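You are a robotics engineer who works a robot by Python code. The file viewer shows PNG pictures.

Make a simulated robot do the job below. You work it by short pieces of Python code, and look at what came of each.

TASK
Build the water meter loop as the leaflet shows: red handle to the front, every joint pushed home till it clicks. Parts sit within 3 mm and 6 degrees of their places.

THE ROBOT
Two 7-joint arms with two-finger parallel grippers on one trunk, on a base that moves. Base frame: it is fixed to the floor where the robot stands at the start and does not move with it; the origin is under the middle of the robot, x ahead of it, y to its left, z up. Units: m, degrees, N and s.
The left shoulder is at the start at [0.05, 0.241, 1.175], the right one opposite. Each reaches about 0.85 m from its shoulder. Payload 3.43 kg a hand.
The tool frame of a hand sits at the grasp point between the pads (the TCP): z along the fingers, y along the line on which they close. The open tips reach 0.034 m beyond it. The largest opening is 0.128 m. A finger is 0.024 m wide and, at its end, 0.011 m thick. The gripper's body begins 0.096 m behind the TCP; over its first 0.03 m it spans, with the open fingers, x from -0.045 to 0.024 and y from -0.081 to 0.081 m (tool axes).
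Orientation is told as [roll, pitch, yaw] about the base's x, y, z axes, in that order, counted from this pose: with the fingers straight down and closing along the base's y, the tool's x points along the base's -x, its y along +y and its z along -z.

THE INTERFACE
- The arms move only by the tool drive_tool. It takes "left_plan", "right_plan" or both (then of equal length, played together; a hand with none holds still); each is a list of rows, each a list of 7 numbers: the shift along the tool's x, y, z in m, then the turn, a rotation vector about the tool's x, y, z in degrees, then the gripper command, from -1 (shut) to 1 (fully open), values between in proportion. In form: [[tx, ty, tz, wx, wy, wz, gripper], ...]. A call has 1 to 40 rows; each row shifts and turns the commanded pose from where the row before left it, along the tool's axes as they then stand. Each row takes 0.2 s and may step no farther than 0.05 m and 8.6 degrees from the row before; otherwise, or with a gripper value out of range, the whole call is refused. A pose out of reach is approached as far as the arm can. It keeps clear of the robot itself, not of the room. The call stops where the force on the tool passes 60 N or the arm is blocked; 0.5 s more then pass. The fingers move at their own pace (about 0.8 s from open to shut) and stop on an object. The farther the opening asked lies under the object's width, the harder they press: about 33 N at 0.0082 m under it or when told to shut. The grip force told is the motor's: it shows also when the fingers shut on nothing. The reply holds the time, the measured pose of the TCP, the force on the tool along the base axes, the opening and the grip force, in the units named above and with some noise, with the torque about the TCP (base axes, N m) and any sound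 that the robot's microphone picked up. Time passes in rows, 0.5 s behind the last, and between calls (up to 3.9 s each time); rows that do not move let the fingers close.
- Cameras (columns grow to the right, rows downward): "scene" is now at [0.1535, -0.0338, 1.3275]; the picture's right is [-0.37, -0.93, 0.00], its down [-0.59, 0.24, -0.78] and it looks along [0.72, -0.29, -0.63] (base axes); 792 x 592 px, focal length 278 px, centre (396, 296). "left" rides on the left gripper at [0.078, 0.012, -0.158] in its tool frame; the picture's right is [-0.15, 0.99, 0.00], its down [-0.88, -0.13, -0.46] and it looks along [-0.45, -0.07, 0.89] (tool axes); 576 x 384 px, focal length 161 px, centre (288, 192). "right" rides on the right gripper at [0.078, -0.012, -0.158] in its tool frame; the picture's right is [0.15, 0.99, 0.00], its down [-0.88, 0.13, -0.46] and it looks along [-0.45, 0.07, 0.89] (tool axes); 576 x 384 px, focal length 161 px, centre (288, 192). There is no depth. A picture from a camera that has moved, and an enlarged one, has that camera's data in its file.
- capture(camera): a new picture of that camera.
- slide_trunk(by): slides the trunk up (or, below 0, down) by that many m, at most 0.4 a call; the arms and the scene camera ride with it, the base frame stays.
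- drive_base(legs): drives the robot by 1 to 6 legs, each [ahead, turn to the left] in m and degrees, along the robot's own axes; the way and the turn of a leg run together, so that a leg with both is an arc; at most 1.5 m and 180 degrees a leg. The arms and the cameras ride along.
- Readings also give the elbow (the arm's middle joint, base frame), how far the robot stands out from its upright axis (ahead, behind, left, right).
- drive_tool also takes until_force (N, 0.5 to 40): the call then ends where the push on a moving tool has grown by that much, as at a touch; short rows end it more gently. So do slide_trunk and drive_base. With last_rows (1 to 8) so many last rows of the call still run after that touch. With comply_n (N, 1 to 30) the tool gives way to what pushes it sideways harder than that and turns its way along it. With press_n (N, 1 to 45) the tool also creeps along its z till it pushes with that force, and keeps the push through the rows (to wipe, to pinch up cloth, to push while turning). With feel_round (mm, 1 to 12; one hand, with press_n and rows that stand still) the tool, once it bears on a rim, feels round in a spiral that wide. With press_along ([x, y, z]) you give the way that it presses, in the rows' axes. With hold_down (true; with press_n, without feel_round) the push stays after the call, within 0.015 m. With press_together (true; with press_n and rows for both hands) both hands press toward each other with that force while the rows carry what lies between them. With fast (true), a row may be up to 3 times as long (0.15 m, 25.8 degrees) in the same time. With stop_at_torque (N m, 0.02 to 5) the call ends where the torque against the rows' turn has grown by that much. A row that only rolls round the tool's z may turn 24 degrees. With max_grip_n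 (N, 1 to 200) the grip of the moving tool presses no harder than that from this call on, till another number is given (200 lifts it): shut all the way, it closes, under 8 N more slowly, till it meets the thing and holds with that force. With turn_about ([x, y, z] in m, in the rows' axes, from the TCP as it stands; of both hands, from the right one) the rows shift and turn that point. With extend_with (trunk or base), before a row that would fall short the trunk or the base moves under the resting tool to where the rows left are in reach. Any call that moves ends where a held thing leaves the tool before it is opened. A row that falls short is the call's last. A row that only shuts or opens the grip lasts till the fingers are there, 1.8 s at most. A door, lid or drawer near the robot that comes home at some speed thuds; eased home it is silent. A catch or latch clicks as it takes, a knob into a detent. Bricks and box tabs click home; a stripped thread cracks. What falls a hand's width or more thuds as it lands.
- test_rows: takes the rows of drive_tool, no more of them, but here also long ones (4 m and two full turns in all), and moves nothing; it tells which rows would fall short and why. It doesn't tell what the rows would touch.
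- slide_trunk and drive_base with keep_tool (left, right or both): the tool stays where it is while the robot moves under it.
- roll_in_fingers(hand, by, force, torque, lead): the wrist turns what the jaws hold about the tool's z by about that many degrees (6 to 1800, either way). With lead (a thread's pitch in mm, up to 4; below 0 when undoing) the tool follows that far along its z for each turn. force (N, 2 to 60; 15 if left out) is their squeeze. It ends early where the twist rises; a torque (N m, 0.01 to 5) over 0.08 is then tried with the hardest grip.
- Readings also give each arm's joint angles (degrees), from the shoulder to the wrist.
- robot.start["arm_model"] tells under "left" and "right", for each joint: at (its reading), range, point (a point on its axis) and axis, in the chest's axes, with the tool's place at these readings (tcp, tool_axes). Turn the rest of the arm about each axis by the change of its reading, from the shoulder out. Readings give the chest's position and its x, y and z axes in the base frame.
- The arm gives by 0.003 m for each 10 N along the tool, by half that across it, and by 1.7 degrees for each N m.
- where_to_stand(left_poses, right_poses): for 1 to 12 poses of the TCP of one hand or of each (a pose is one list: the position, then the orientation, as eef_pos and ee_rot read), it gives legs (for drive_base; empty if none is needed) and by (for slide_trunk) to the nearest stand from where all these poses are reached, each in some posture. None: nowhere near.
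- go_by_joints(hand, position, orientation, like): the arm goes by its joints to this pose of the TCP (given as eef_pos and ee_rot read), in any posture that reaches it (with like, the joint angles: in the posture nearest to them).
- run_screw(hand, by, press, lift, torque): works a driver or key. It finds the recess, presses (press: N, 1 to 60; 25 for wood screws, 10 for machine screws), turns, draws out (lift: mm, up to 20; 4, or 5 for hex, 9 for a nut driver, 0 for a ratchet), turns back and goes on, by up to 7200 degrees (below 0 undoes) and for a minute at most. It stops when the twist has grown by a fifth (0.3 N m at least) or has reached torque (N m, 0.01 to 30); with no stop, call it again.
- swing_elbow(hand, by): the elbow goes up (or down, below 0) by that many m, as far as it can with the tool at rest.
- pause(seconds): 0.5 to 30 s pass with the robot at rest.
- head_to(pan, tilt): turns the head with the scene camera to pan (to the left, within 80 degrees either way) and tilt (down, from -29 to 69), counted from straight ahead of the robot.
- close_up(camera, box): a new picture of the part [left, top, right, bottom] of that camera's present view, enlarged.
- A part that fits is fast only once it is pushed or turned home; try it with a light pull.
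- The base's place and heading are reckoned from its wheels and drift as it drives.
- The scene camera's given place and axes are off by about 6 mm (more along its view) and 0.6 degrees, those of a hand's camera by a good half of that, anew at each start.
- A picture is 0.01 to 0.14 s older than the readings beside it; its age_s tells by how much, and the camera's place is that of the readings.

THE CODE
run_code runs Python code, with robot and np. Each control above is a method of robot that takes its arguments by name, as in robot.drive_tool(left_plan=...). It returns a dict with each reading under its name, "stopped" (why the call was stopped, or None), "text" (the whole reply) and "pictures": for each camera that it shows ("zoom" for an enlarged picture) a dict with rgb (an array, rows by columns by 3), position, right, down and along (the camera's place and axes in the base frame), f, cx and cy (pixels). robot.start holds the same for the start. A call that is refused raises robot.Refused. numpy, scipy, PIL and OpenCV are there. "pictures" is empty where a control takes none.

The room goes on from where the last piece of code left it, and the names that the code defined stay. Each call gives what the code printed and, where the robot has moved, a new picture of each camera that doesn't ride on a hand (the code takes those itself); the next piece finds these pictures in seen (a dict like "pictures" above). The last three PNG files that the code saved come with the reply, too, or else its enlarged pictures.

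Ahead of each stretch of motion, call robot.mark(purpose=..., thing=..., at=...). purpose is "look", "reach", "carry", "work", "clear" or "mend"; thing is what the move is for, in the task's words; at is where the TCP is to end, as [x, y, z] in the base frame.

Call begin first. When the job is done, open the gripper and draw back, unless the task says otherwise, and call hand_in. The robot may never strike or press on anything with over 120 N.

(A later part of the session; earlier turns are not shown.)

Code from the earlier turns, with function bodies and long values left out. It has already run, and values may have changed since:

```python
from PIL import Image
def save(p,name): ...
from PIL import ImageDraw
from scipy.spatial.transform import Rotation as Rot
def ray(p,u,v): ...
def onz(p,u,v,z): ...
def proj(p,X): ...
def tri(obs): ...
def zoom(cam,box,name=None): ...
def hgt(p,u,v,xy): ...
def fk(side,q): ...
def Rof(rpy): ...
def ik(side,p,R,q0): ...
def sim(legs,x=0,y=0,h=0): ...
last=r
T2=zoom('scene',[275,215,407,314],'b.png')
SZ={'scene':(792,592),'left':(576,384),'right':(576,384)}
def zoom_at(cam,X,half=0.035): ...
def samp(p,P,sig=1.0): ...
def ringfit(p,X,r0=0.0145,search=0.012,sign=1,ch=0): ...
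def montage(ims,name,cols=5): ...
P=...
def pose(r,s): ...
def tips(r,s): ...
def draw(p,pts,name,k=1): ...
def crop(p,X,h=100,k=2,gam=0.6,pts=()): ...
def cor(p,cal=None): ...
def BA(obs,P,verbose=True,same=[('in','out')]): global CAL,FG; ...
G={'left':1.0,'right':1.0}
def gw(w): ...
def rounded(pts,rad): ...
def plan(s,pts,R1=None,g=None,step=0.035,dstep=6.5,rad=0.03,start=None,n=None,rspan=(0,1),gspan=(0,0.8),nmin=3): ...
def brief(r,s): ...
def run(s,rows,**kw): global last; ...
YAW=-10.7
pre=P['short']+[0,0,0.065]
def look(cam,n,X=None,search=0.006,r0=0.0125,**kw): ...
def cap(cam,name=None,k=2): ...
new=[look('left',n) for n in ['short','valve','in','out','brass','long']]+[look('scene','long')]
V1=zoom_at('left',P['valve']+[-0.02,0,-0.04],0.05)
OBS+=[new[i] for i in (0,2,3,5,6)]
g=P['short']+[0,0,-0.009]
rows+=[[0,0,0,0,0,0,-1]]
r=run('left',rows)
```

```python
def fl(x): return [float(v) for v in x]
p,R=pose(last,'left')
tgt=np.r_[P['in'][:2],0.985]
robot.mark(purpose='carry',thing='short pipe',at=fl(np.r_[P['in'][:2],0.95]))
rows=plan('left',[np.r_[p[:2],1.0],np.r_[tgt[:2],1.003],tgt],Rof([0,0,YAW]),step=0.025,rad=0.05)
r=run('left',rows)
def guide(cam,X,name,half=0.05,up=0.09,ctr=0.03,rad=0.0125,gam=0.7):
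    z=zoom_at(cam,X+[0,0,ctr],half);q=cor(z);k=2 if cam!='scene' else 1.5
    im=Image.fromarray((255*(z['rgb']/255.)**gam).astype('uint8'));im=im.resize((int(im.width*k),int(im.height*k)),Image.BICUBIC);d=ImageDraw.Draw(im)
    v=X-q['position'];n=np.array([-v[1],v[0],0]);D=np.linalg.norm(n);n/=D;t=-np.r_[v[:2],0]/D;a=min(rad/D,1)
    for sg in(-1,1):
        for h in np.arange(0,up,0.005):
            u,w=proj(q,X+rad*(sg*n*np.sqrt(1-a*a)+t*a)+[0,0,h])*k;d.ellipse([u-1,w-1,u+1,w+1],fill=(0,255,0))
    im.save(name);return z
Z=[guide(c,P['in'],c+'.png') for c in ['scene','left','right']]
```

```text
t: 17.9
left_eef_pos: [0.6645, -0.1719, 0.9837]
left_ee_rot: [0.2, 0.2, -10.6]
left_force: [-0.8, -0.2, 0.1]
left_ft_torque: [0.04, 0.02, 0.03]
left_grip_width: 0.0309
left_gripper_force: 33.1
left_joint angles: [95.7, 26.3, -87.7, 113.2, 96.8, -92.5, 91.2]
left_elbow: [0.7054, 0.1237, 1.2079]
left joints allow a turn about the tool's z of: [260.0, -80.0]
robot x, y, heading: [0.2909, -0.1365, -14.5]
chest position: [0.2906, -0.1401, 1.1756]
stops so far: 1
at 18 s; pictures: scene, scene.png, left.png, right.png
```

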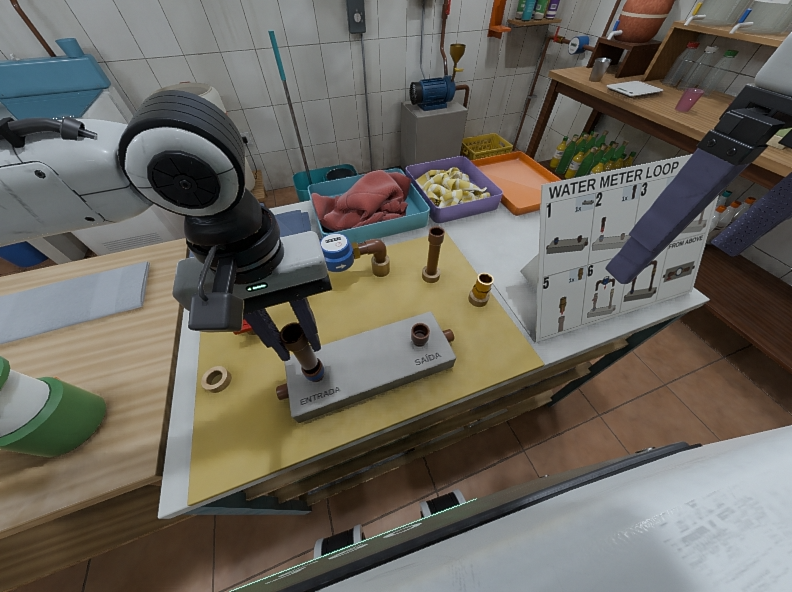

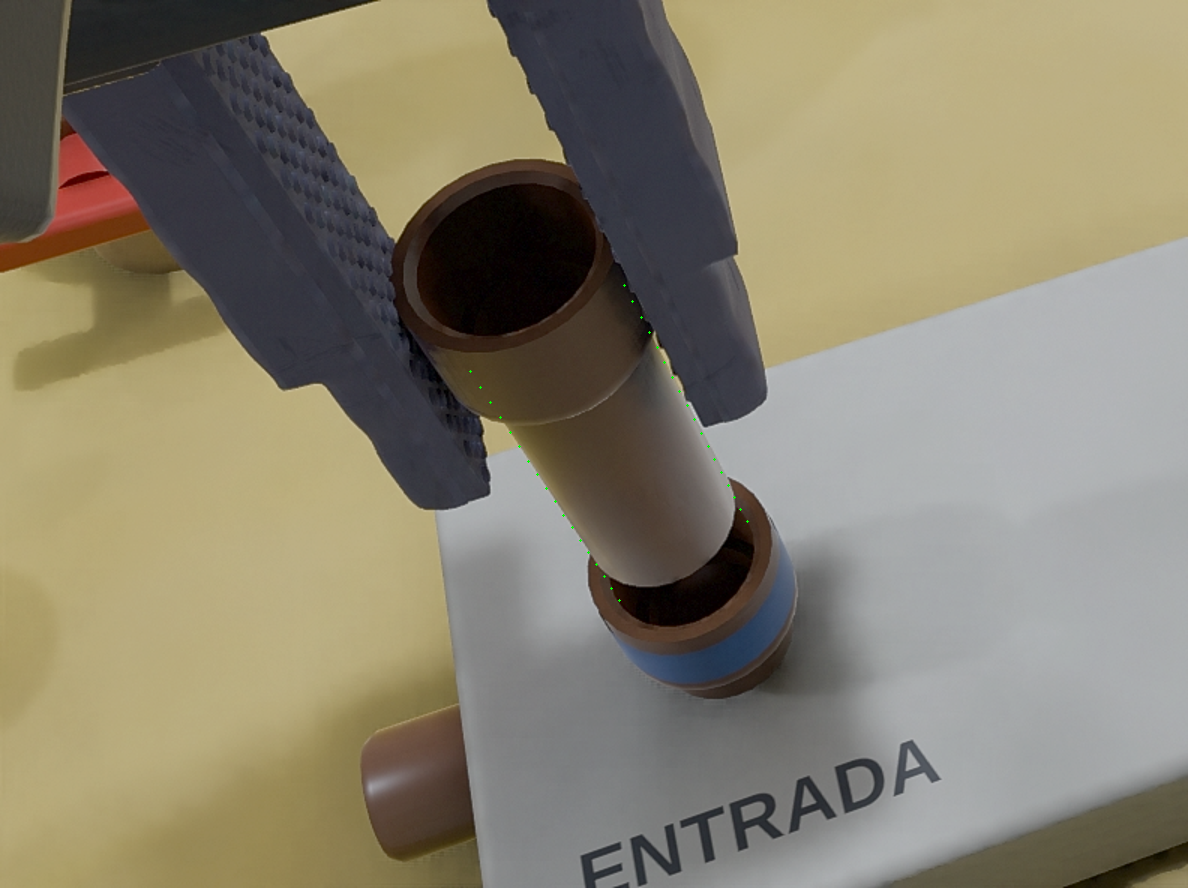

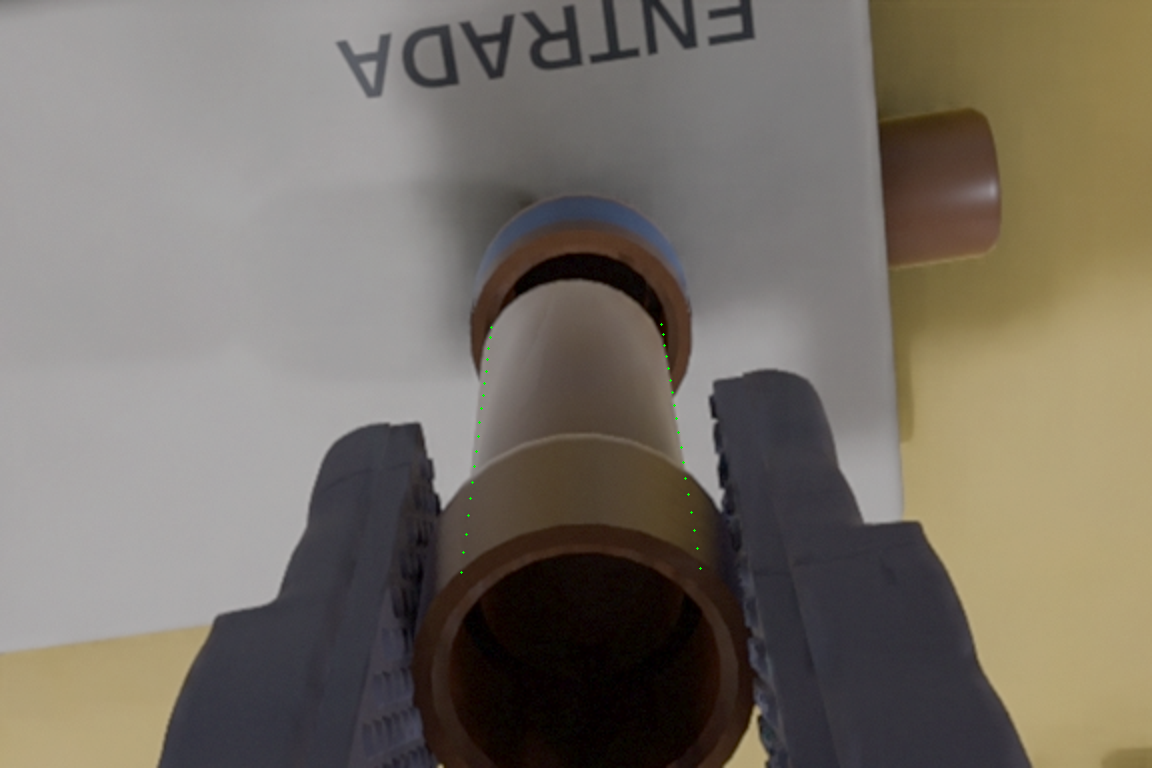

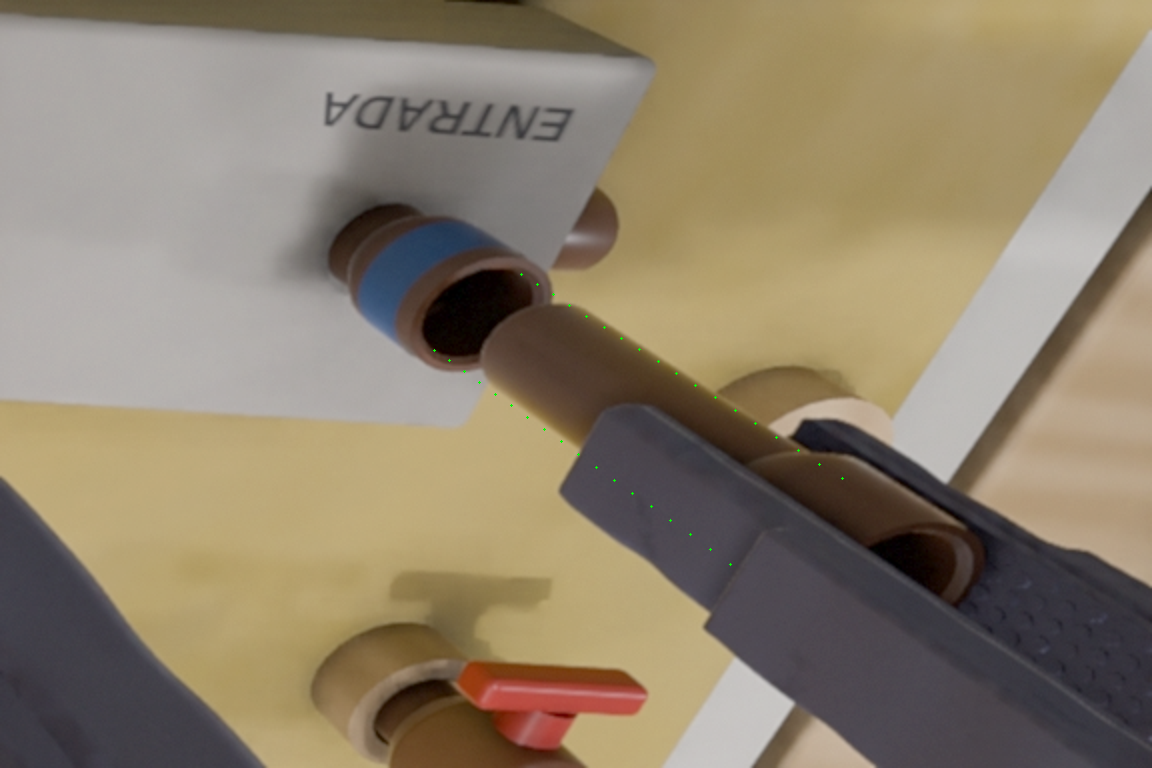

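```python
p,R=pose(last,'left')
def lin(s,d,n,g=None):
    R=pose(last,s)[1];return [[*fl(R.T@np.array(d)/n),0,0,0,G[s] if g is None else g] for _ in range(n)]
robot.mark(purpose='work',thing='short pipe',at=fl(np.r_[P['in'][:2],0.948]))
rows=lin('left',[0.002,0.0001,-0.008],2)+lin('left',[0,0,-0.032],8)
r=run('left',rows,until_force=10)
Z=[guide(c,P['in'],c+'.png') for c in ['scene','right']]
```

```text
t: 20.4
left_eef_pos: [0.6671, -0.1718, 0.948]
left_ee_rot: [0.3, 0.1, -10.6]
left_force: [-4.8, 0.3, 5.8]
left_ft_torque: [0.18, -0.03, 0.07]
left_grip_width: 0.0309
left_gripper_force: 32.8
left_joint angles: [92.4, 26.4, -91.3, 113.4, 92.0, -89.2, 91.0]
left_elbow: [0.7072, 0.121, 1.1885]
left joints allow a turn about the tool's z of: [260.0, -80.0]
robot x, y, heading: [0.2908, -0.1365, -14.5]
chest position: [0.2914, -0.14, 1.1776]
heard: snap
stops so far: 1
at 20 s; pictures: scene, scene.png, right.png
```

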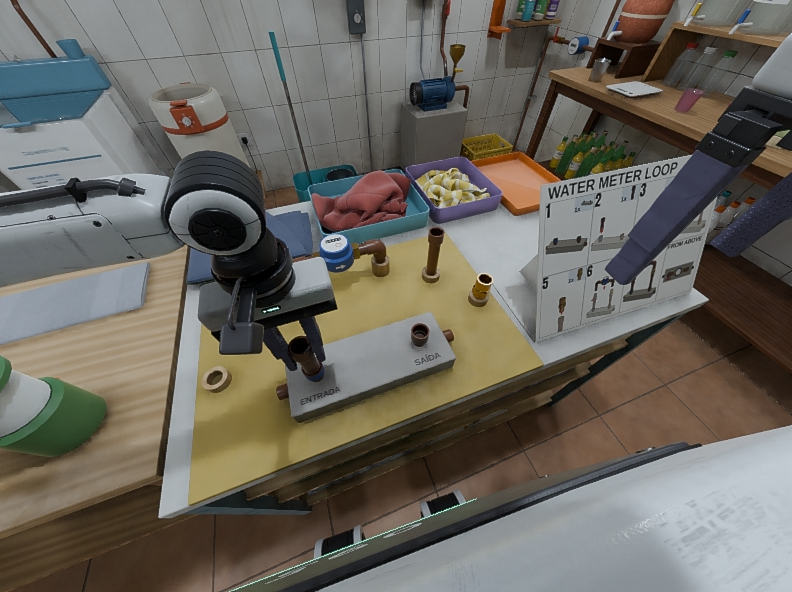

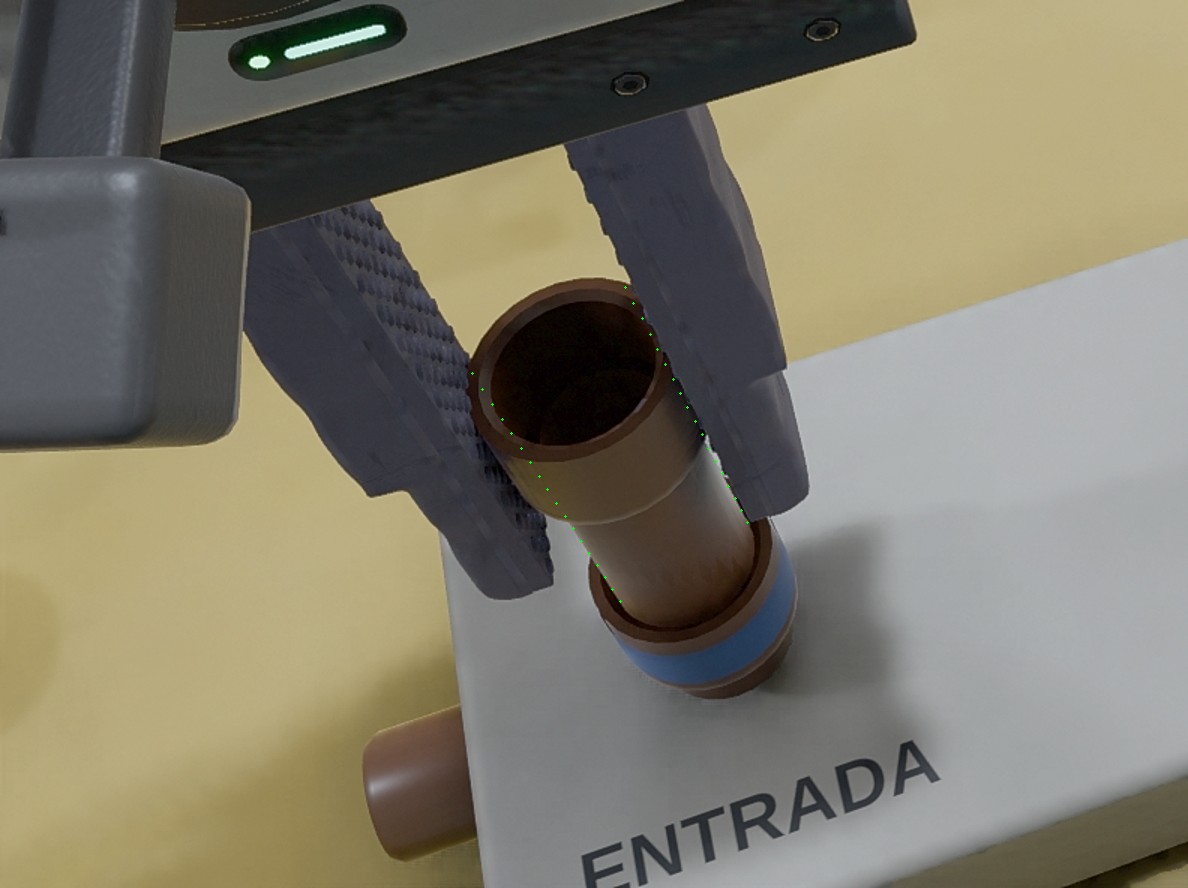

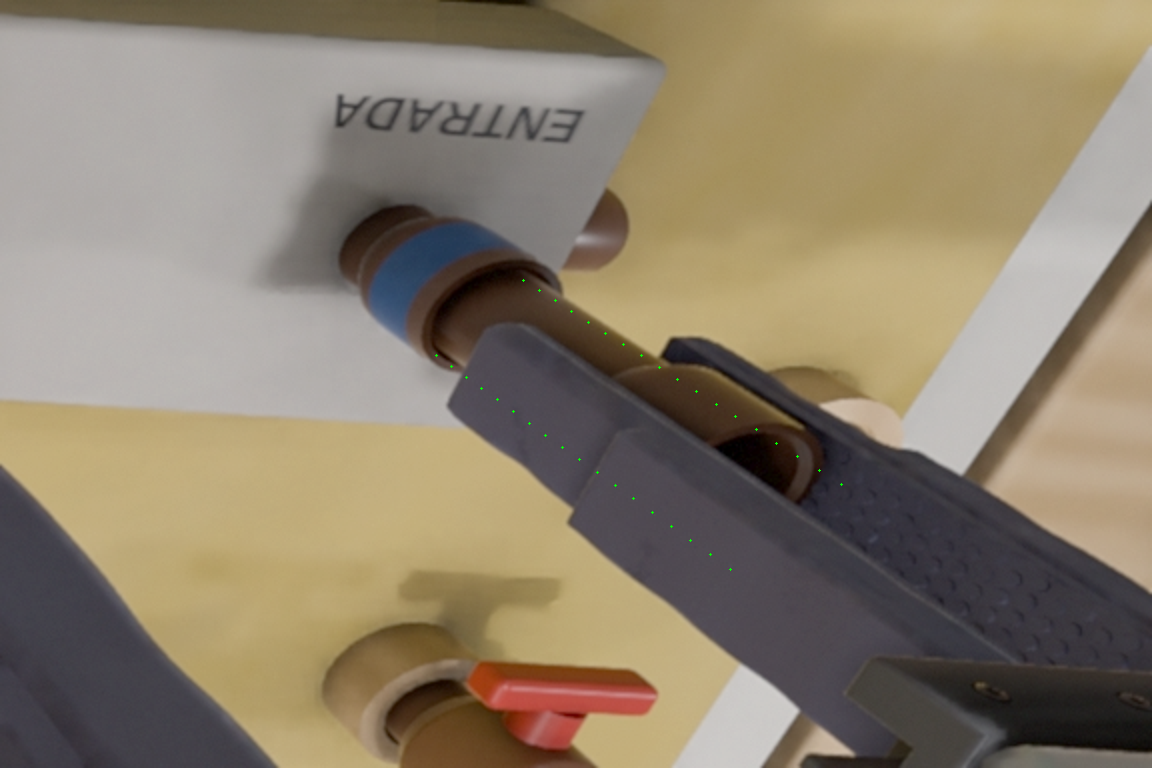

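```python
def still(s,n): return [[0,0,0,0,0,0,G[s]] for _ in range(n)]
r=run('left',lin('left',[-0.0005,0,0.003],2)+still('left',3))
```

```text
t: 21.6
left_eef_pos: [0.6671, -0.1718, 0.948]
left_ee_rot: [0.3, 0.1, -10.6]
left_force: [-3.0, -1.7, -2.7]
left_mean force: [-3.62, -1.4, -2.12]
left_ft_torque: [0.08, -0.06, 0.07]
left_grip_width: 0.0309
left_gripper_force: 33.0
left_joint angles: [92.4, 26.4, -91.3, 113.5, 92.0, -89.2, 91.1]
left_elbow: [0.7072, 0.121, 1.1885]
left joints allow a turn about the tool's z of: [260.0, -80.0]
robot x, y, heading: [0.2909, -0.1365, -14.5]
chest position: [0.2919, -0.1402, 1.1774]
stops so far: 1
at 22 s; pictures: scene
```

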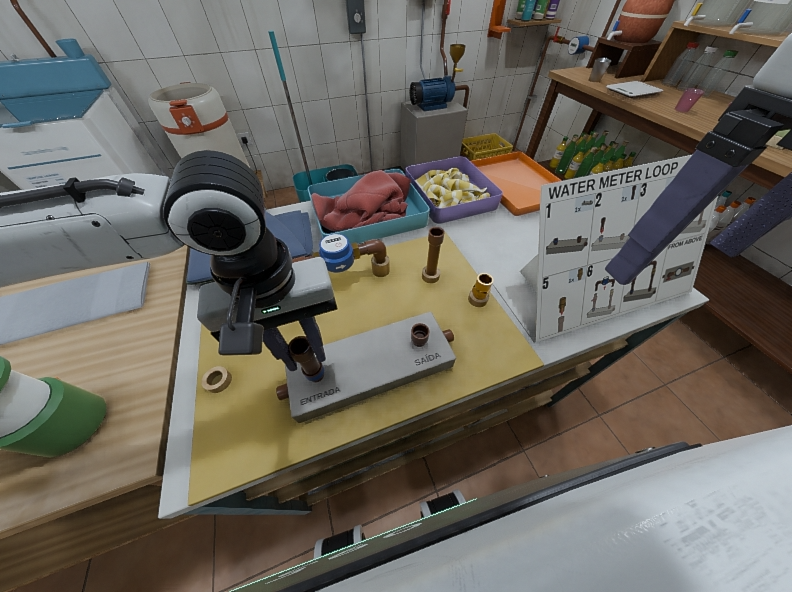

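```python
p,R=pose(last,'left')
pre=P['valve']+[0,0,0.065]
robot.mark(purpose='clear',thing='short pipe',at=fl(p+[0,0,0.065]))
r=run('left',[[0,0,0,0,0,0,gw(0.062)]])
robot.mark(purpose='reach',thing='valve with the red handle',at=fl(P['valve']+[0,0,0.008]))
rows=plan('left',[np.r_[p[:2],1.025],np.r_[pre[:2],1.01],pre],Rof([0,0,YAW+2]),rad=0.025,step=0.03)
r=run('left',rows)
P['short_top']=np.r_[P['in'][:2],0.957]
new=[look('left','valve'),look('left','short_top'),look('scene','short_top'),look('right','short_top'),look('left','out'),look('left','long'),look('scene','out')]
montage([f['vis'] for f in new],'a.png');L0=cap('left','b.png')
V1=zoom_at('left',P['valve']+[-0.02,0,-0.04],0.05);Image.fromarray(V1['rgb']).resize((1152,768),Image.BICUBIC).save('c.png')
```

```text
t: 22.8
left_eef_pos: [0.6671, -0.1719, 0.9481]
left_ee_rot: [0.3, 0.1, -10.6]
left_force: [-0.1, 0.0, -0.7]
left_mean force: [-0.15, 0.0, 0.14]
left_ft_torque: [0.01, 0.02, 0.0]
left_grip_width: 0.0619
left_gripper_force: 0.0
left_joint angles: [92.4, 26.4, -91.2, 113.6, 92.0, -89.3, 91.2]
left_elbow: [0.7072, 0.121, 1.1885]
left joints allow a turn about the tool's z of: [260.0, -80.0]
robot x, y, heading: [0.2909, -0.1365, -14.5]
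chest position: [0.2917, -0.1391, 1.1762]
stops so far: 1
t: 25.6
left_eef_pos: [0.8552, -0.1011, 0.9694]
left_ee_rot: [-0.1, 0.1, -8.7]
left_force: [0.1, -0.3, -0.3]
left_ft_torque: [0.03, 0.0, 0.02]
left_grip_width: 0.0619
left_gripper_force: 0.0
left_joint angles: [92.2, 32.6, -88.1, 81.1, 91.4, -93.4, 54.6]
left_elbow: [0.7002, 0.1574, 1.1877]
left joints allow a turn about the tool's z of: [220.0, -120.0]
robot x, y, heading: [0.2909, -0.1365, -14.5]
chest position: [0.2917, -0.139, 1.176]
stops so far: 1
left valve [ 0.8529 -0.1007  0.9056] 0.01437 0.31
left short_top [ 0.6663 -0.1706  0.957 ] 0.01252 0.25
scene short_top [ 0.667  -0.1715  0.957 ] 0.0126 0.0
right short_top [ 0.6661 -0.1716  0.957 ] 0.01228 0.1
left out [ 0.631  -0.3568  0.8869] 0.01252 0.05
left long [ 0.7837 -0.4934  0.9454] 0.01124 0.72
scene out [ 0.6316 -0.3582  0.8869] 0.0127 0.05
at 26 s; pictures: scene, a.png, b.png, c.png
```

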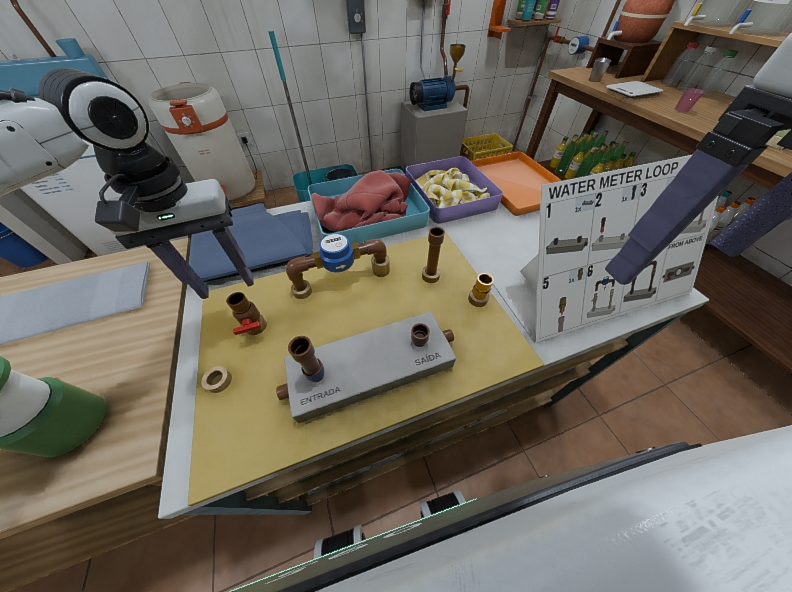

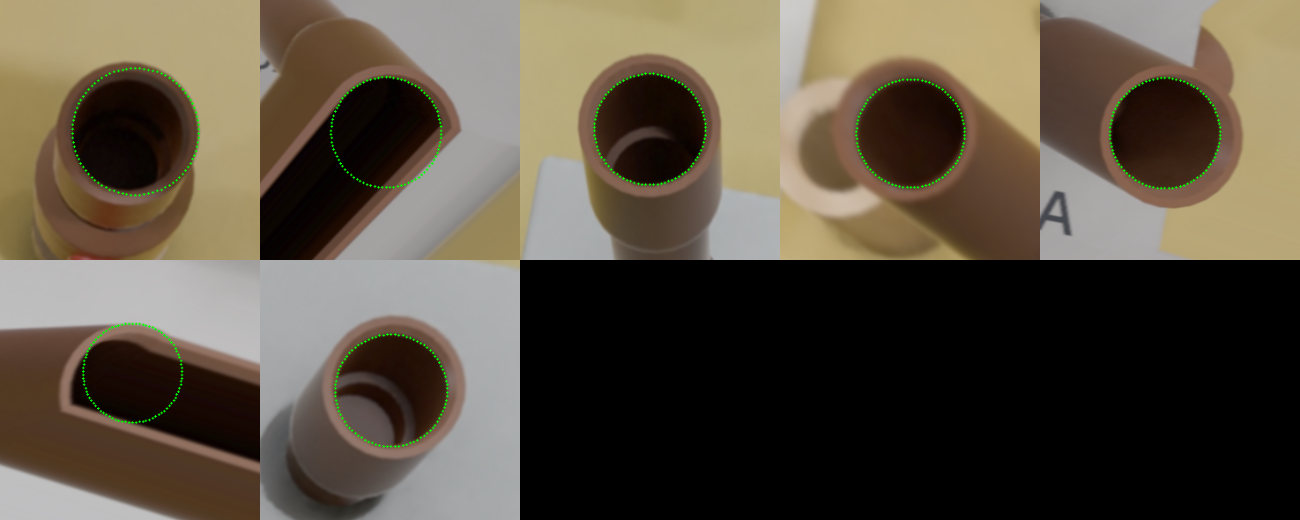

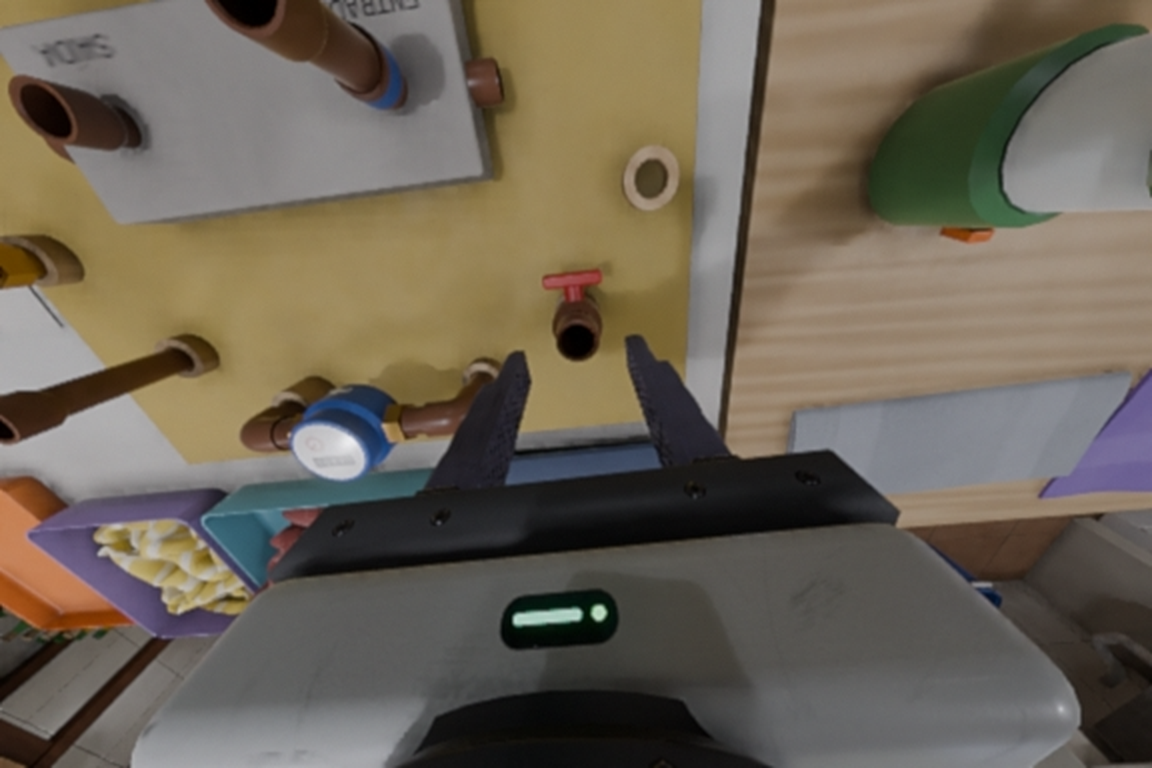

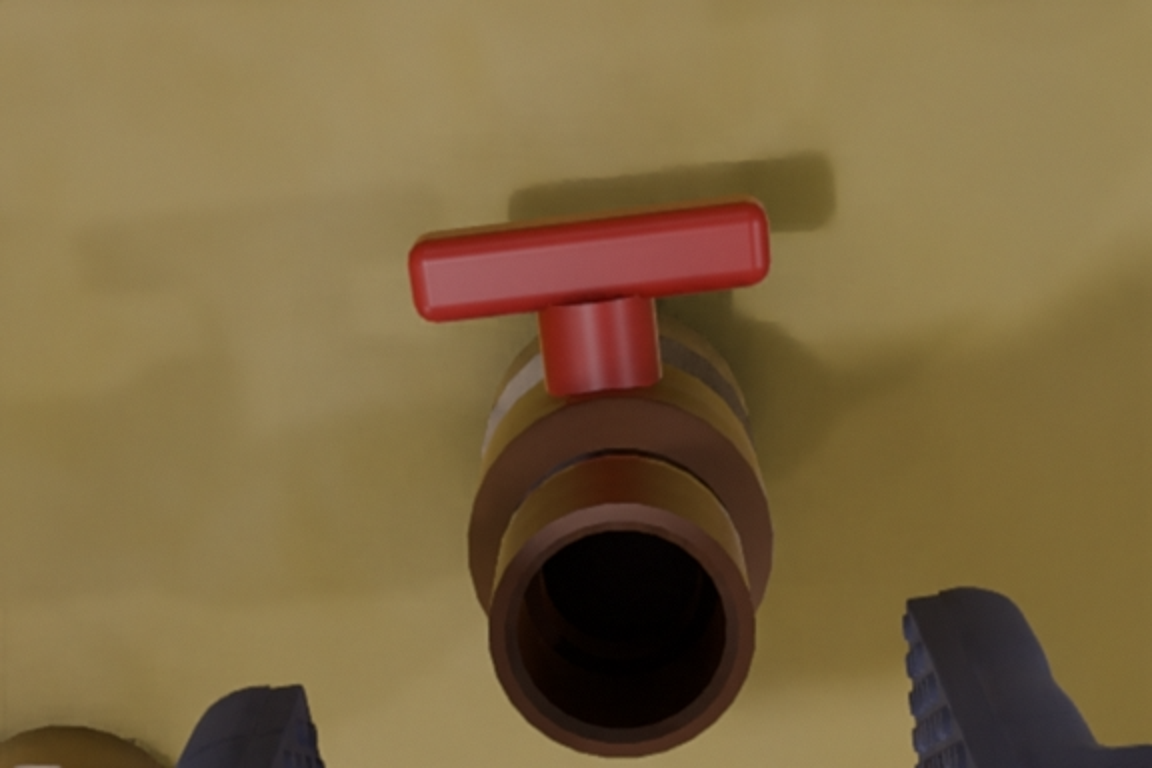

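```python
f=look('left','valve',r0=0.0115);OBS+=[f,new[2],new[3],new[4]];BA(OBS,P)
q=cor(V1)
for a,b in [((440,321),(750,285.5)),((430,258),(745,222))]:
    A=onz(q,a[0]/2,a[1]/2,0.86);B=onz(q,b[0]/2,b[1]/2,0.86);d=B-A;print('handle yaw',np.degrees(np.arctan2(-d[0],d[1])),A,B)
A=onz(q,410/2,272/2,0.86);B=onz(q,769/2,232/2,0.86);d=P['valve']-(A+B)/2;print('stem yaw',np.degrees(np.arctan2(d[1],d[0])))
M,e=tri([(cor(T2),353,163),(cor(L0),164,225)]);print('meter top',M,e);P['meter']=M
def chain(s,poses,start=None):
    p,R=start or pose(last,s);rows=[]
    for pn,Rn in poses:
        pn=np.array(pn,float);rows.append([*fl(R.T@(pn-p)),*fl(np.degrees(Rot.from_matrix(R.T@Rn).as_rotvec())),0]);p,R=pn,Rn
    return rows
for y in (-100,-55):
    Ry=Rof([0,0,y]);o=P['out']
    rows=chain('right',[((0.62,-0.47,1.13),Rof([0,0,(y-15)/2])),(P['long']+[0,0,0.07],Ry),(P['long']-[0,0,0.009],Ry),(P['long']+[0,0,0.1],Ry),((o[0],o[1],1.04),Ry),((o[0],o[1],0.99),Ry)])
    print(y,robot.test_rows(right_plan=rows)['text'])
```

```text
left valve [ 0.8522 -0.0988  0.9056] 0.01254 0.0
cost 9.2 finger [-0.0001 -0.0004  0.0009  0.    ]
scene [-8.2 -4.8  3.7] [-0.07 -0.03  0.3 ]
left [-0.3 -1.1 -1.4] [0.4  0.12 0.09]
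right [ 0.5 -1.9 -1.6] [-0.07 -0.08  0.13]
brass [ 0.668  -0.5434  0.8803] [1.4 0.9 1.7]
in [ 0.6665 -0.1713  0.8869] [1.1 0.5 1.2]
long [ 0.7795 -0.4927  0.945 ] [1.4 0.9 1.5]
out [ 0.6312 -0.3574  0.887 ] [1.2 0.7 1.2]
short [ 0.7677 -0.012   0.9008] [1.1 0.5 1.4]
short_top [ 0.6663 -0.1712  0.9569] [1.3 0.8 1.4]
valve [ 0.8522 -0.099   0.9055] [1.1 0.5 1.5]
handle yaw -10.849907721769018 [ 0.8177 -0.1137  0.86  ] [ 0.8256 -0.0723  0.86  ]
handle yaw -10.946260258077173 [ 0.8095 -0.1122  0.86  ] [ 0.8175 -0.0708  0.86  ]
stem yaw -11.034727606719706
meter top [ 0.8715 -0.3053  0.931 ] [0.0014, 0.0014]
-100 right hand would fall short: row 2, 3, 4 (row 2: joint 1, 2 at its end (1 is at the shoulder); short by 0.02 m and 4.0 degrees; another posture of the arm reaches the last pose; with extend_with the robot looks for a place from which the rows are in reach)
-55 right hand would fall short: row 2, 3, 4 (row 2: joint 1, 2 at its end (1 is at the shoulder); short by 0.019 m and 2.0 degrees; another posture of the arm reaches the last pose; with extend_with the robot looks for a place from which the rows are in reach)
at 26 s; pictures: scene, 172_zoom.png
```

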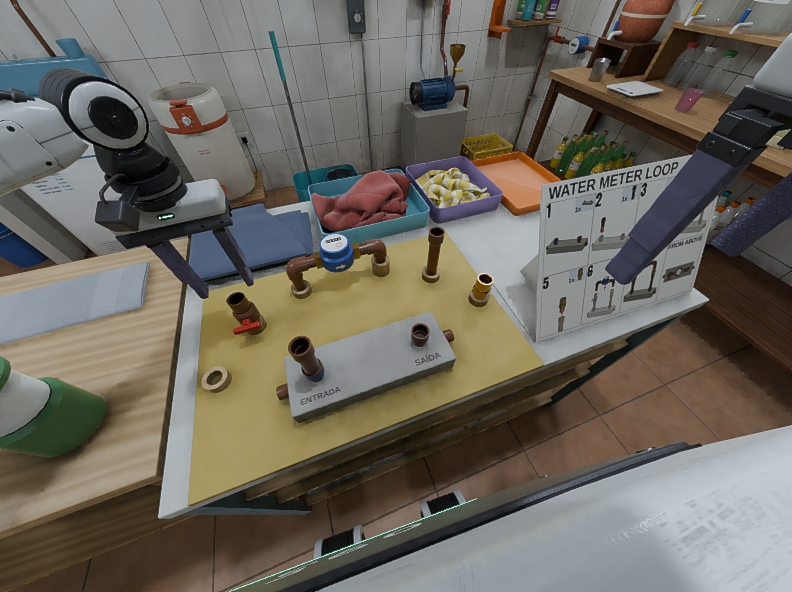

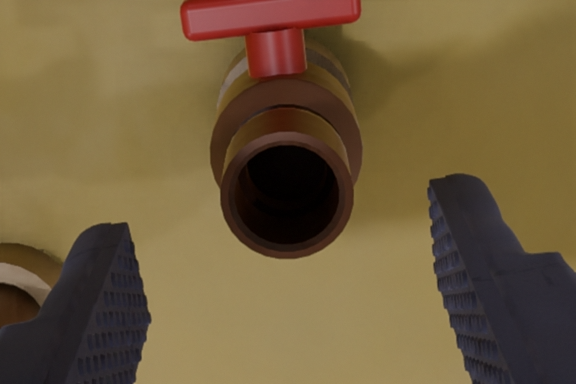

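```python
def chest(): return np.array(last['chest position']),np.array(last['chest axes']).T
def ikw(s,p,R,q0):
    c,A=chest();return ik(s,A.T@(np.array(p)-c),A.T@R,np.array(q0,float))
def fkw(s,q):
    c,A=chest();p,R,pts=fk(s,q);return c+A@p,A@R,c+pts@A.T
qa=np.array(last['right_joint angles']);print(fkw('right',qa)[0],last['right_eef_pos'])
TL=np.array([0.679,-0.615,1.061]);eu=np.array([np.cos(np.radians(YAW)),np.sin(np.radians(YAW)),0]);ev=np.array([-eu[1],eu[0],0])
for tg,y in [(P['long']+[0,0,0.08],-100.7),(P['long']+[0,0,0.16],-100.7),(P['long']+[0,0,0.16],-55)]:
    qb,e=ikw('right',tg,Rof([0,0,y]),[100,35,85,80,-95,95,-80]);print(tg,y,qb.round(),e)
    for t in np.linspace(0,1,11):
        p,R,pts=fkw('right',qa+(qb-qa)*t);print('  ',round(t,1),p,'z',R[:,2].round(2),'elbow',pts[3].round(2),'dist',round(np.linalg.norm(p-TL),3))
```

```text
[ 0.4667 -0.5435  1.1356] [0.4678, -0.544, 1.1366]
[ 0.7795 -0.4927  1.025 ] -100.7 [  83.   29.  -61.   71. -105.  112.  -56.] 0.0001261818572488494
   0.0 [ 0.4667 -0.5435  1.1356] z [-0. -0. -1.] elbow [ 0.22 -0.67  1.27] dist 0.236
   0.1 [ 0.4845 -0.5733  1.1278] z [ 0.08  0.1  -0.99] elbow [ 0.21 -0.68  1.23] dist 0.21
   0.2 [ 0.5048 -0.5973  1.1115] z [ 0.14  0.2  -0.97] elbow [ 0.22 -0.69  1.19] dist 0.182
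   0.3 [ 0.5302 -0.612   1.0891] z [ 0.18  0.28 -0.94] elbow [ 0.24 -0.69  1.15] dist 0.151
   0.4 [ 0.5617 -0.6154  1.0642] z [ 0.18  0.35 -0.92] elbow [ 0.26 -0.69  1.12] dist 0.117
   0.5 [ 0.5984 -0.6072  1.0406] z [ 0.16  0.39 -0.91] elbow [ 0.3  -0.68  1.1 ] dist 0.084
   0.6 [ 0.6378 -0.5891  1.0218] z [ 0.13  0.4  -0.91] elbow [ 0.35 -0.67  1.09] dist 0.062
   0.7 [ 0.6773 -0.5643  1.0096] z [ 0.08  0.37 -0.92] elbow [ 0.39 -0.66  1.09] dist 0.072
   0.8 [ 0.7146 -0.5372  1.0053] z [ 0.03  0.3  -0.95] elbow [ 0.44 -0.64  1.1 ] dist 0.102
   0.9 [ 0.7487 -0.5122  1.01  ] z [ 0.    0.17 -0.98] elbow [ 0.48 -0.62  1.12] dist 0.134
   1.0 [ 0.7796 -0.4927  1.025 ] z [ 0.  0. -1.] elbow [ 0.51 -0.59  1.15] dist 0.162
[ 0.7795 -0.4927  1.105 ] -100.7 [100.  28. -74.  64. -91. 112. -57.] 0.00017137314958548056
   0.0 [ 0.4667 -0.5435  1.1356] z [-0. -0. -1.] elbow [ 0.22 -0.67  1.27] dist 0.236
   0.1 [ 0.4835 -0.5712  1.131 ] z [ 0.08  0.13 -0.99] elbow [ 0.21 -0.68  1.23] dist 0.212
   0.2 [ 0.5044 -0.5923  1.1183] z [ 0.15  0.25 -0.96] elbow [ 0.22 -0.69  1.19] dist 0.185
   0.3 [ 0.532  -0.6033  1.1005] z [ 0.18  0.35 -0.92] elbow [ 0.24 -0.69  1.15] dist 0.153
   0.4 [ 0.5666 -0.6025  1.0819] z [ 0.18  0.43 -0.88] elbow [ 0.27 -0.69  1.12] dist 0.115
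   0.5 [ 0.6062 -0.5902  1.0665] z [ 0.15  0.48 -0.86] elbow [ 0.32 -0.69  1.11] dist 0.077
   0.6 [ 0.6474 -0.569   1.0571] z [ 0.11  0.49 -0.87] elbow [ 0.36 -0.68  1.11] dist 0.056
   0.7 [ 0.6869 -0.5435  1.0551] z [ 0.05  0.45 -0.89] elbow [ 0.41 -0.66  1.12] dist 0.072
   0.8 [ 0.7224 -0.5192  1.0612] z [ 0.01  0.35 -0.94] elbow [ 0.45 -0.64  1.15] dist 0.105
   0.9 [ 0.7533 -0.5012  1.0768] z [-0.01  0.2  -0.98] elbow [ 0.49 -0.61  1.19] dist 0.137
   1.0 [ 0.7796 -0.4927  1.105 ] z [ 0.  0. -1.] elbow [ 0.51 -0.58  1.23] dist 0.164
[ 0.7795 -0.4927  1.105 ] -55 [ 100.   28.  -74.   64.  -91.  112. -103.] 0.00018350961290480042
   0.0 [ 0.4667 -0.5435  1.1356] z [-0. -0. -1.] elbow [ 0.22 -0.67  1.27] dist 0.236
   0.1 [ 0.4835 -0.5712  1.131 ] z [ 0.08  0.13 -0.99] elbow [ 0.21 -0.68  1.23] dist 0.212
   0.2 [ 0.5044 -0.5923  1.1183] z [ 0.15  0.25 -0.96] elbow [ 0.22 -0.69  1.19] dist 0.185
   0.3 [ 0.532  -0.6033  1.1005] z [ 0.18  0.35 -0.92] elbow [ 0.24 -0.69  1.15] dist 0.153
   0.4 [ 0.5666 -0.6025  1.0819] z [ 0.18  0.43 -0.88] elbow [ 0.27 -0.69  1.12] dist 0.115
   0.5 [ 0.6062 -0.5902  1.0665] z [ 0.15  0.48 -0.86] elbow [ 0.32 -0.69  1.11] dist 0.077
   0.6 [ 0.6475 -0.569   1.0571] z [ 0.11  0.49 -0.87] elbow [ 0.36 -0.68  1.11] dist 0.056
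   0.7 [ 0.6869 -0.5435  1.0551] z [ 0.05  0.45 -0.89] elbow [ 0.41 -0.66  1.12] dist 0.072
   0.8 [ 0.7224 -0.5192  1.0612] z [ 0.01  0.35 -0.94] elbow [ 0.45 -0.64  1.15] dist 0.105
   0.9 [ 0.7533 -0.5012  1.0768] z [-0.01  0.2  -0.98] elbow [ 0.49 -0.61  1.19] dist 0.137
   1.0 [ 0.7796 -0.4927  1.105 ] z [ 0.  0. -1.] elbow [ 0.51 -0.58  1.23] dist 0.164
at 26 s; pictures: none, as the robot has not moved
```

```python
BL=np.array([0.527,-0.574,0.805])
LF=np.array([BL+(TL-BL)*a-ev*b for a in np.linspace(0,1,31) for b in np.linspace(0,0.43,44)])
def handpts(w=0.128):
    pts=[]
    for z in np.linspace(0.034,-0.096,8):
        for x in(-0.013,0.013):
            for y in(-1,1): pts.append([x,y*(w/2+0.017),z])
    for z in(-0.096,-0.126,-0.15):
        for x in(-0.045,-0.01,0.03):
            for y in np.linspace(-0.081,0.081,7): pts.append([x,y,z])
    for x in(0.06,0.11):
        for y in(-0.04,0.03):
            for z in(-0.14,-0.2): pts.append([x,y,z])
    return np.array(pts)
def clear(s,q,w=0.128,obs=LF):
    p,R,J=fkw(s,q);H=p+handpts(w)@R.T
    d=lambda A:np.linalg.norm(A[:,None]-obs[None],axis=2).min()
    seg=lambda a,b:a+(b-a)*np.linspace(0,1,15)[:,None]
    return round(d(H),3),round(d(seg(J[5],p-R[:,2]*0.15))-0.05,3),round(d(seg(J[3],J[5]))-0.055,3)
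for tg,y in [((0.62,-0.36,1.15),-100.7),((0.70,-0.38,1.15),-100.7),((0.74,-0.42,1.17),-100.7)]:
    qb,e=ikw('right',tg,Rof([0,0,y]),[115,40,-85,85,-85,100,-50]);print(tg,y,qb.round(),e)
    for t in np.linspace(0,1,11):
        q=qa+(qb-qa)*t;p,R,pts=fkw('right',q);print('  ',round(t,1),p,'z',R[:,2].round(2),'elbow',pts[3].round(2),clear('right',q))
```

```text
(0.62, -0.36, 1.15) -100.7 [119.  35. -85. 105. -61. 104. -19.] 3.200421017245045e-05
   0.0 [ 0.4667 -0.5435  1.1356] z [-0. -0. -1.] elbow [ 0.22 -0.67  1.27] (np.float64(0.204), np.float64(0.267), np.float64(0.328))
   0.1 [ 0.4719 -0.5489  1.1275] z [ 0.06  0.13 -0.99] elbow [ 0.21 -0.68  1.23] (np.float64(0.201), np.float64(0.258), np.float64(0.319))
   0.2 [ 0.4846 -0.545   1.1188] z [ 0.1   0.26 -0.96] elbow [ 0.21 -0.69  1.19] (np.float64(0.182), np.float64(0.243), np.float64(0.303))
   0.3 [ 0.5038 -0.5318  1.1127] z [ 0.13  0.37 -0.92] elbow [ 0.23 -0.69  1.16] (np.float64(0.169), np.float64(0.223), np.float64(0.28))
   0.4 [ 0.5268 -0.5102  1.111 ] z [ 0.12  0.45 -0.88] elbow [ 0.27 -0.69  1.14] (np.float64(0.168), np.float64(0.202), np.float64(0.257))
   0.5 [ 0.5502 -0.4819  1.1142] z [ 0.09  0.5  -0.86] elbow [ 0.31 -0.69  1.14] (np.float64(0.165), np.float64(0.189), np.float64(0.236))
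   0.6 [ 0.571  -0.4496  1.121 ] z [ 0.04  0.49 -0.87] elbow [ 0.35 -0.69  1.15] (np.float64(0.172), np.float64(0.19), np.float64(0.221))
   0.7 [ 0.5875 -0.4171  1.1291] z [-0.    0.44 -0.9 ] elbow [ 0.39 -0.67  1.17] (np.float64(0.192), np.float64(0.208), np.float64(0.215))
   0.8 [ 0.5999 -0.3886  1.1365] z [-0.03  0.34 -0.94] elbow [ 0.43 -0.66  1.21] (np.float64(0.221), np.float64(0.239), np.float64(0.219))
   0.9 [ 0.6101 -0.3684  1.1428] z [-0.03  0.19 -0.98] elbow [ 0.45 -0.63  1.25] (np.float64(0.244), np.float64(0.273), np.float64(0.237))
   1.0 [ 0.62 -0.36  1.15] z [ 0.  0. -1.] elbow [ 0.46 -0.6   1.3 ] (np.float64(0.234), np.float64(0.304), np.float64(0.27))
(0.7, -0.38, 1.15) -100.7 [114.  29. -85.  87. -69. 107. -32.] 1.5887444097763947e-05
   0.0 [ 0.4667 -0.5435  1.1356] z [-0. -0. -1.] elbow [ 0.22 -0.67  1.27] (np.float64(0.204), np.float64(0.267), np.float64(0.328))
   0.1 [ 0.4767 -0.5565  1.1283] z [ 0.07  0.15 -0.99] elbow [ 0.21 -0.68  1.23] (np.float64(0.194), np.float64(0.254), np.float64(0.316))
   0.2 [ 0.4942 -0.5602  1.118 ] z [ 0.12  0.28 -0.95] elbow [ 0.22 -0.69  1.19] (np.float64(0.166), np.float64(0.233), np.float64(0.294))
   0.3 [ 0.5193 -0.5535  1.1082] z [ 0.14  0.4  -0.9 ] elbow [ 0.24 -0.69  1.15] (np.float64(0.143), np.float64(0.205), np.float64(0.264))
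   0.4 [ 0.5499 -0.5362  1.1022] z [ 0.13  0.49 -0.86] elbow [ 0.28 -0.69  1.13] (np.float64(0.132), np.float64(0.175), np.float64(0.231))
   0.5 [ 0.5827 -0.5099  1.1014] z [ 0.09  0.54 -0.84] elbow [ 0.32 -0.69  1.12] (np.float64(0.128), np.float64(0.151), np.float64(0.201))
   0.6 [ 0.6138 -0.4773  1.1055] z [ 0.04  0.54 -0.84] elbow [ 0.37 -0.68  1.13] (np.float64(0.126), np.float64(0.144), np.float64(0.182))
   0.7 [ 0.6408 -0.4429  1.113 ] z [-0.02  0.48 -0.88] elbow [ 0.42 -0.66  1.16] (np.float64(0.147), np.float64(0.162), np.float64(0.175))
   0.8 [ 0.6632 -0.4119  1.1223] z [-0.05  0.37 -0.93] elbow [ 0.45 -0.64  1.19] (np.float64(0.184), np.float64(0.199), np.float64(0.182))
   0.9 [ 0.6823 -0.3897  1.1336] z [-0.04  0.21 -0.98] elbow [ 0.48 -0.61  1.24] (np.float64(0.226), np.float64(0.243), np.float64(0.204))
   1.0 [ 0.7  -0.38  1.15] z [ 0.  0. -1.] elbow [ 0.49 -0.58  1.29] (np.float64(0.236), np.float64(0.286), np.float64(0.243))
(0.74, -0.42, 1.17) -100.7 [114.  26. -85.  72. -73. 111. -44.] 2.3140810049249017e-05
   0.0 [ 0.4667 -0.5435  1.1356] z [-0. -0. -1.] elbow [ 0.22 -0.67  1.27] (np.float64(0.204), np.float64(0.267), np.float64(0.328))
   0.1 [ 0.4795 -0.5625  1.1309] z [ 0.07  0.15 -0.99] elbow [ 0.21 -0.68  1.23] (np.float64(0.19), np.float64(0.254), np.float64(0.317))
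   0.2 [ 0.499  -0.5729  1.121 ] z [ 0.13  0.3  -0.95] elbow [ 0.22 -0.69  1.19] (np.float64(0.157), np.float64(0.231), np.float64(0.293))
   0.3 [ 0.5267 -0.5725  1.1098] z [ 0.16  0.42 -0.89] elbow [ 0.24 -0.69  1.15] (np.float64(0.127), np.float64(0.199), np.float64(0.258))
   0.4 [ 0.5612 -0.5604  1.1012] z [ 0.14  0.51 -0.85] elbow [ 0.28 -0.69  1.13] (np.float64(0.108), np.float64(0.164), np.float64(0.22))
   0.5 [ 0.5989 -0.5379  1.0981] z [ 0.1   0.56 -0.82] elbow [ 0.33 -0.69  1.12] (np.float64(0.108), np.float64(0.135), np.float64(0.187))
   0.6 [ 0.6358 -0.5081  1.101 ] z [ 0.04  0.56 -0.83] elbow [ 0.38 -0.68  1.13] (np.float64(0.103), np.float64(0.123), np.float64(0.165))
   0.7 [ 0.6688 -0.476   1.1094] z [-0.01  0.5  -0.87] elbow [ 0.42 -0.66  1.15] (np.float64(0.119), np.float64(0.14), np.float64(0.159))
   0.8 [ 0.6968 -0.4473  1.1225] z [-0.05  0.38 -0.92] elbow [ 0.46 -0.63  1.19] (np.float64(0.158), np.float64(0.179), np.float64(0.17))
   0.9 [ 0.7203 -0.4276  1.1415] z [-0.04  0.21 -0.98] elbow [ 0.49 -0.6   1.24] (np.float64(0.193), np.float64(0.229), np.float64(0.197))
   1.0 [ 0.74 -0.42  1.17] z [ 0.  0. -1.] elbow [ 0.5  -0.57  1.29] (np.float64(0.212), np.float64(0.28), np.float64(0.24))
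at 26 s; pictures: none, as the robot has not moved
```

```python
YR=YAW-90
robot.mark(purpose='reach',thing='long pipe',at=fl(P['long']-[0,0,0.009]))
r=robot.go_by_joints(hand='right',position=[0.70,-0.39,1.15],orientation=[0,0,YR],like=[114,29,-85,87,-69,107,-32]);last=r;brief(r,'right')
if not r['stopped']:
    pre=P['long']+[0,0,0.065]
    q,e=ikw('right',P['long']-[0,0,0.009],Rof([0,0,YR]),[92,35,-88,70,-90,92,-60]);print(q.round(),clear('right',q,0.06))
    rows=plan('right',[pre+[0,0,0.04],pre],Rof([0,0,YR]),gw(0.06),step=0.03)
    t=robot.test_rows(right_plan=rows)['text'];print(t)
    if 'every row' in t:
        run('right',rows)
        new=[look('right',n,r0=0.012) for n in ['long','brass','out']]
        montage([f['vis'] for f in new],'a.png');Rr=cap('right','b.png')
```

```text
t: 29.8
right_eef_pos: [0.6995, -0.3902, 1.1495]
right_ee_rot: [-0.3, 0.1, -100.4]
right_force: [0.2, -0.4, -0.7]
right_ft_torque: [-0.02, 0.0, 0.03]
right_grip_width: 0.1279
right_gripper_force: 0.2
right_joint angles: [118.0, 30.1, -91.5, 86.9, -65.8, 103.6, -34.8]
right_elbow: [0.4804, -0.5828, 1.3061]
robot x, y, heading: [0.2909, -0.1365, -14.5]
chest position: [0.2918, -0.139, 1.1765]
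stops so far: 1
[ 89.  34. -89.  74. -91.  90. -54.] (np.float64(0.093), np.float64(0.11), np.float64(0.08))
every row is in reach
t: 32.0
right_eef_pos: [0.7802, -0.4925, 1.0106]
right_ee_rot: [0.4, 0.0, -101.0]
right_force: [0.0, -0.7, -1.2]
right_ft_torque: [-0.01, 0.0, 0.04]
right_grip_width: 0.0599
right_gripper_force: 0.1
right_joint angles: [102.2, 32.6, -97.8, 72.3, -80.2, 91.8, -54.7]
right_elbow: [0.5006, -0.599, 1.2322]
right joints allow a turn about the tool's z of: [230.0, -110.0]
robot x, y, heading: [0.2909, -0.1365, -14.5]
chest position: [0.2917, -0.1392, 1.1766]
stops so far: 1
right long [ 0.7815 -0.4936  0.945 ] 0.01256 0.05
right brass [ 0.6721 -0.5427  0.8803] 0.01384 0.25
right out [ 0.6345 -0.3595  0.887 ] 0.01282 0.12
at 32 s; pictures: scene, a.png, b.png
```

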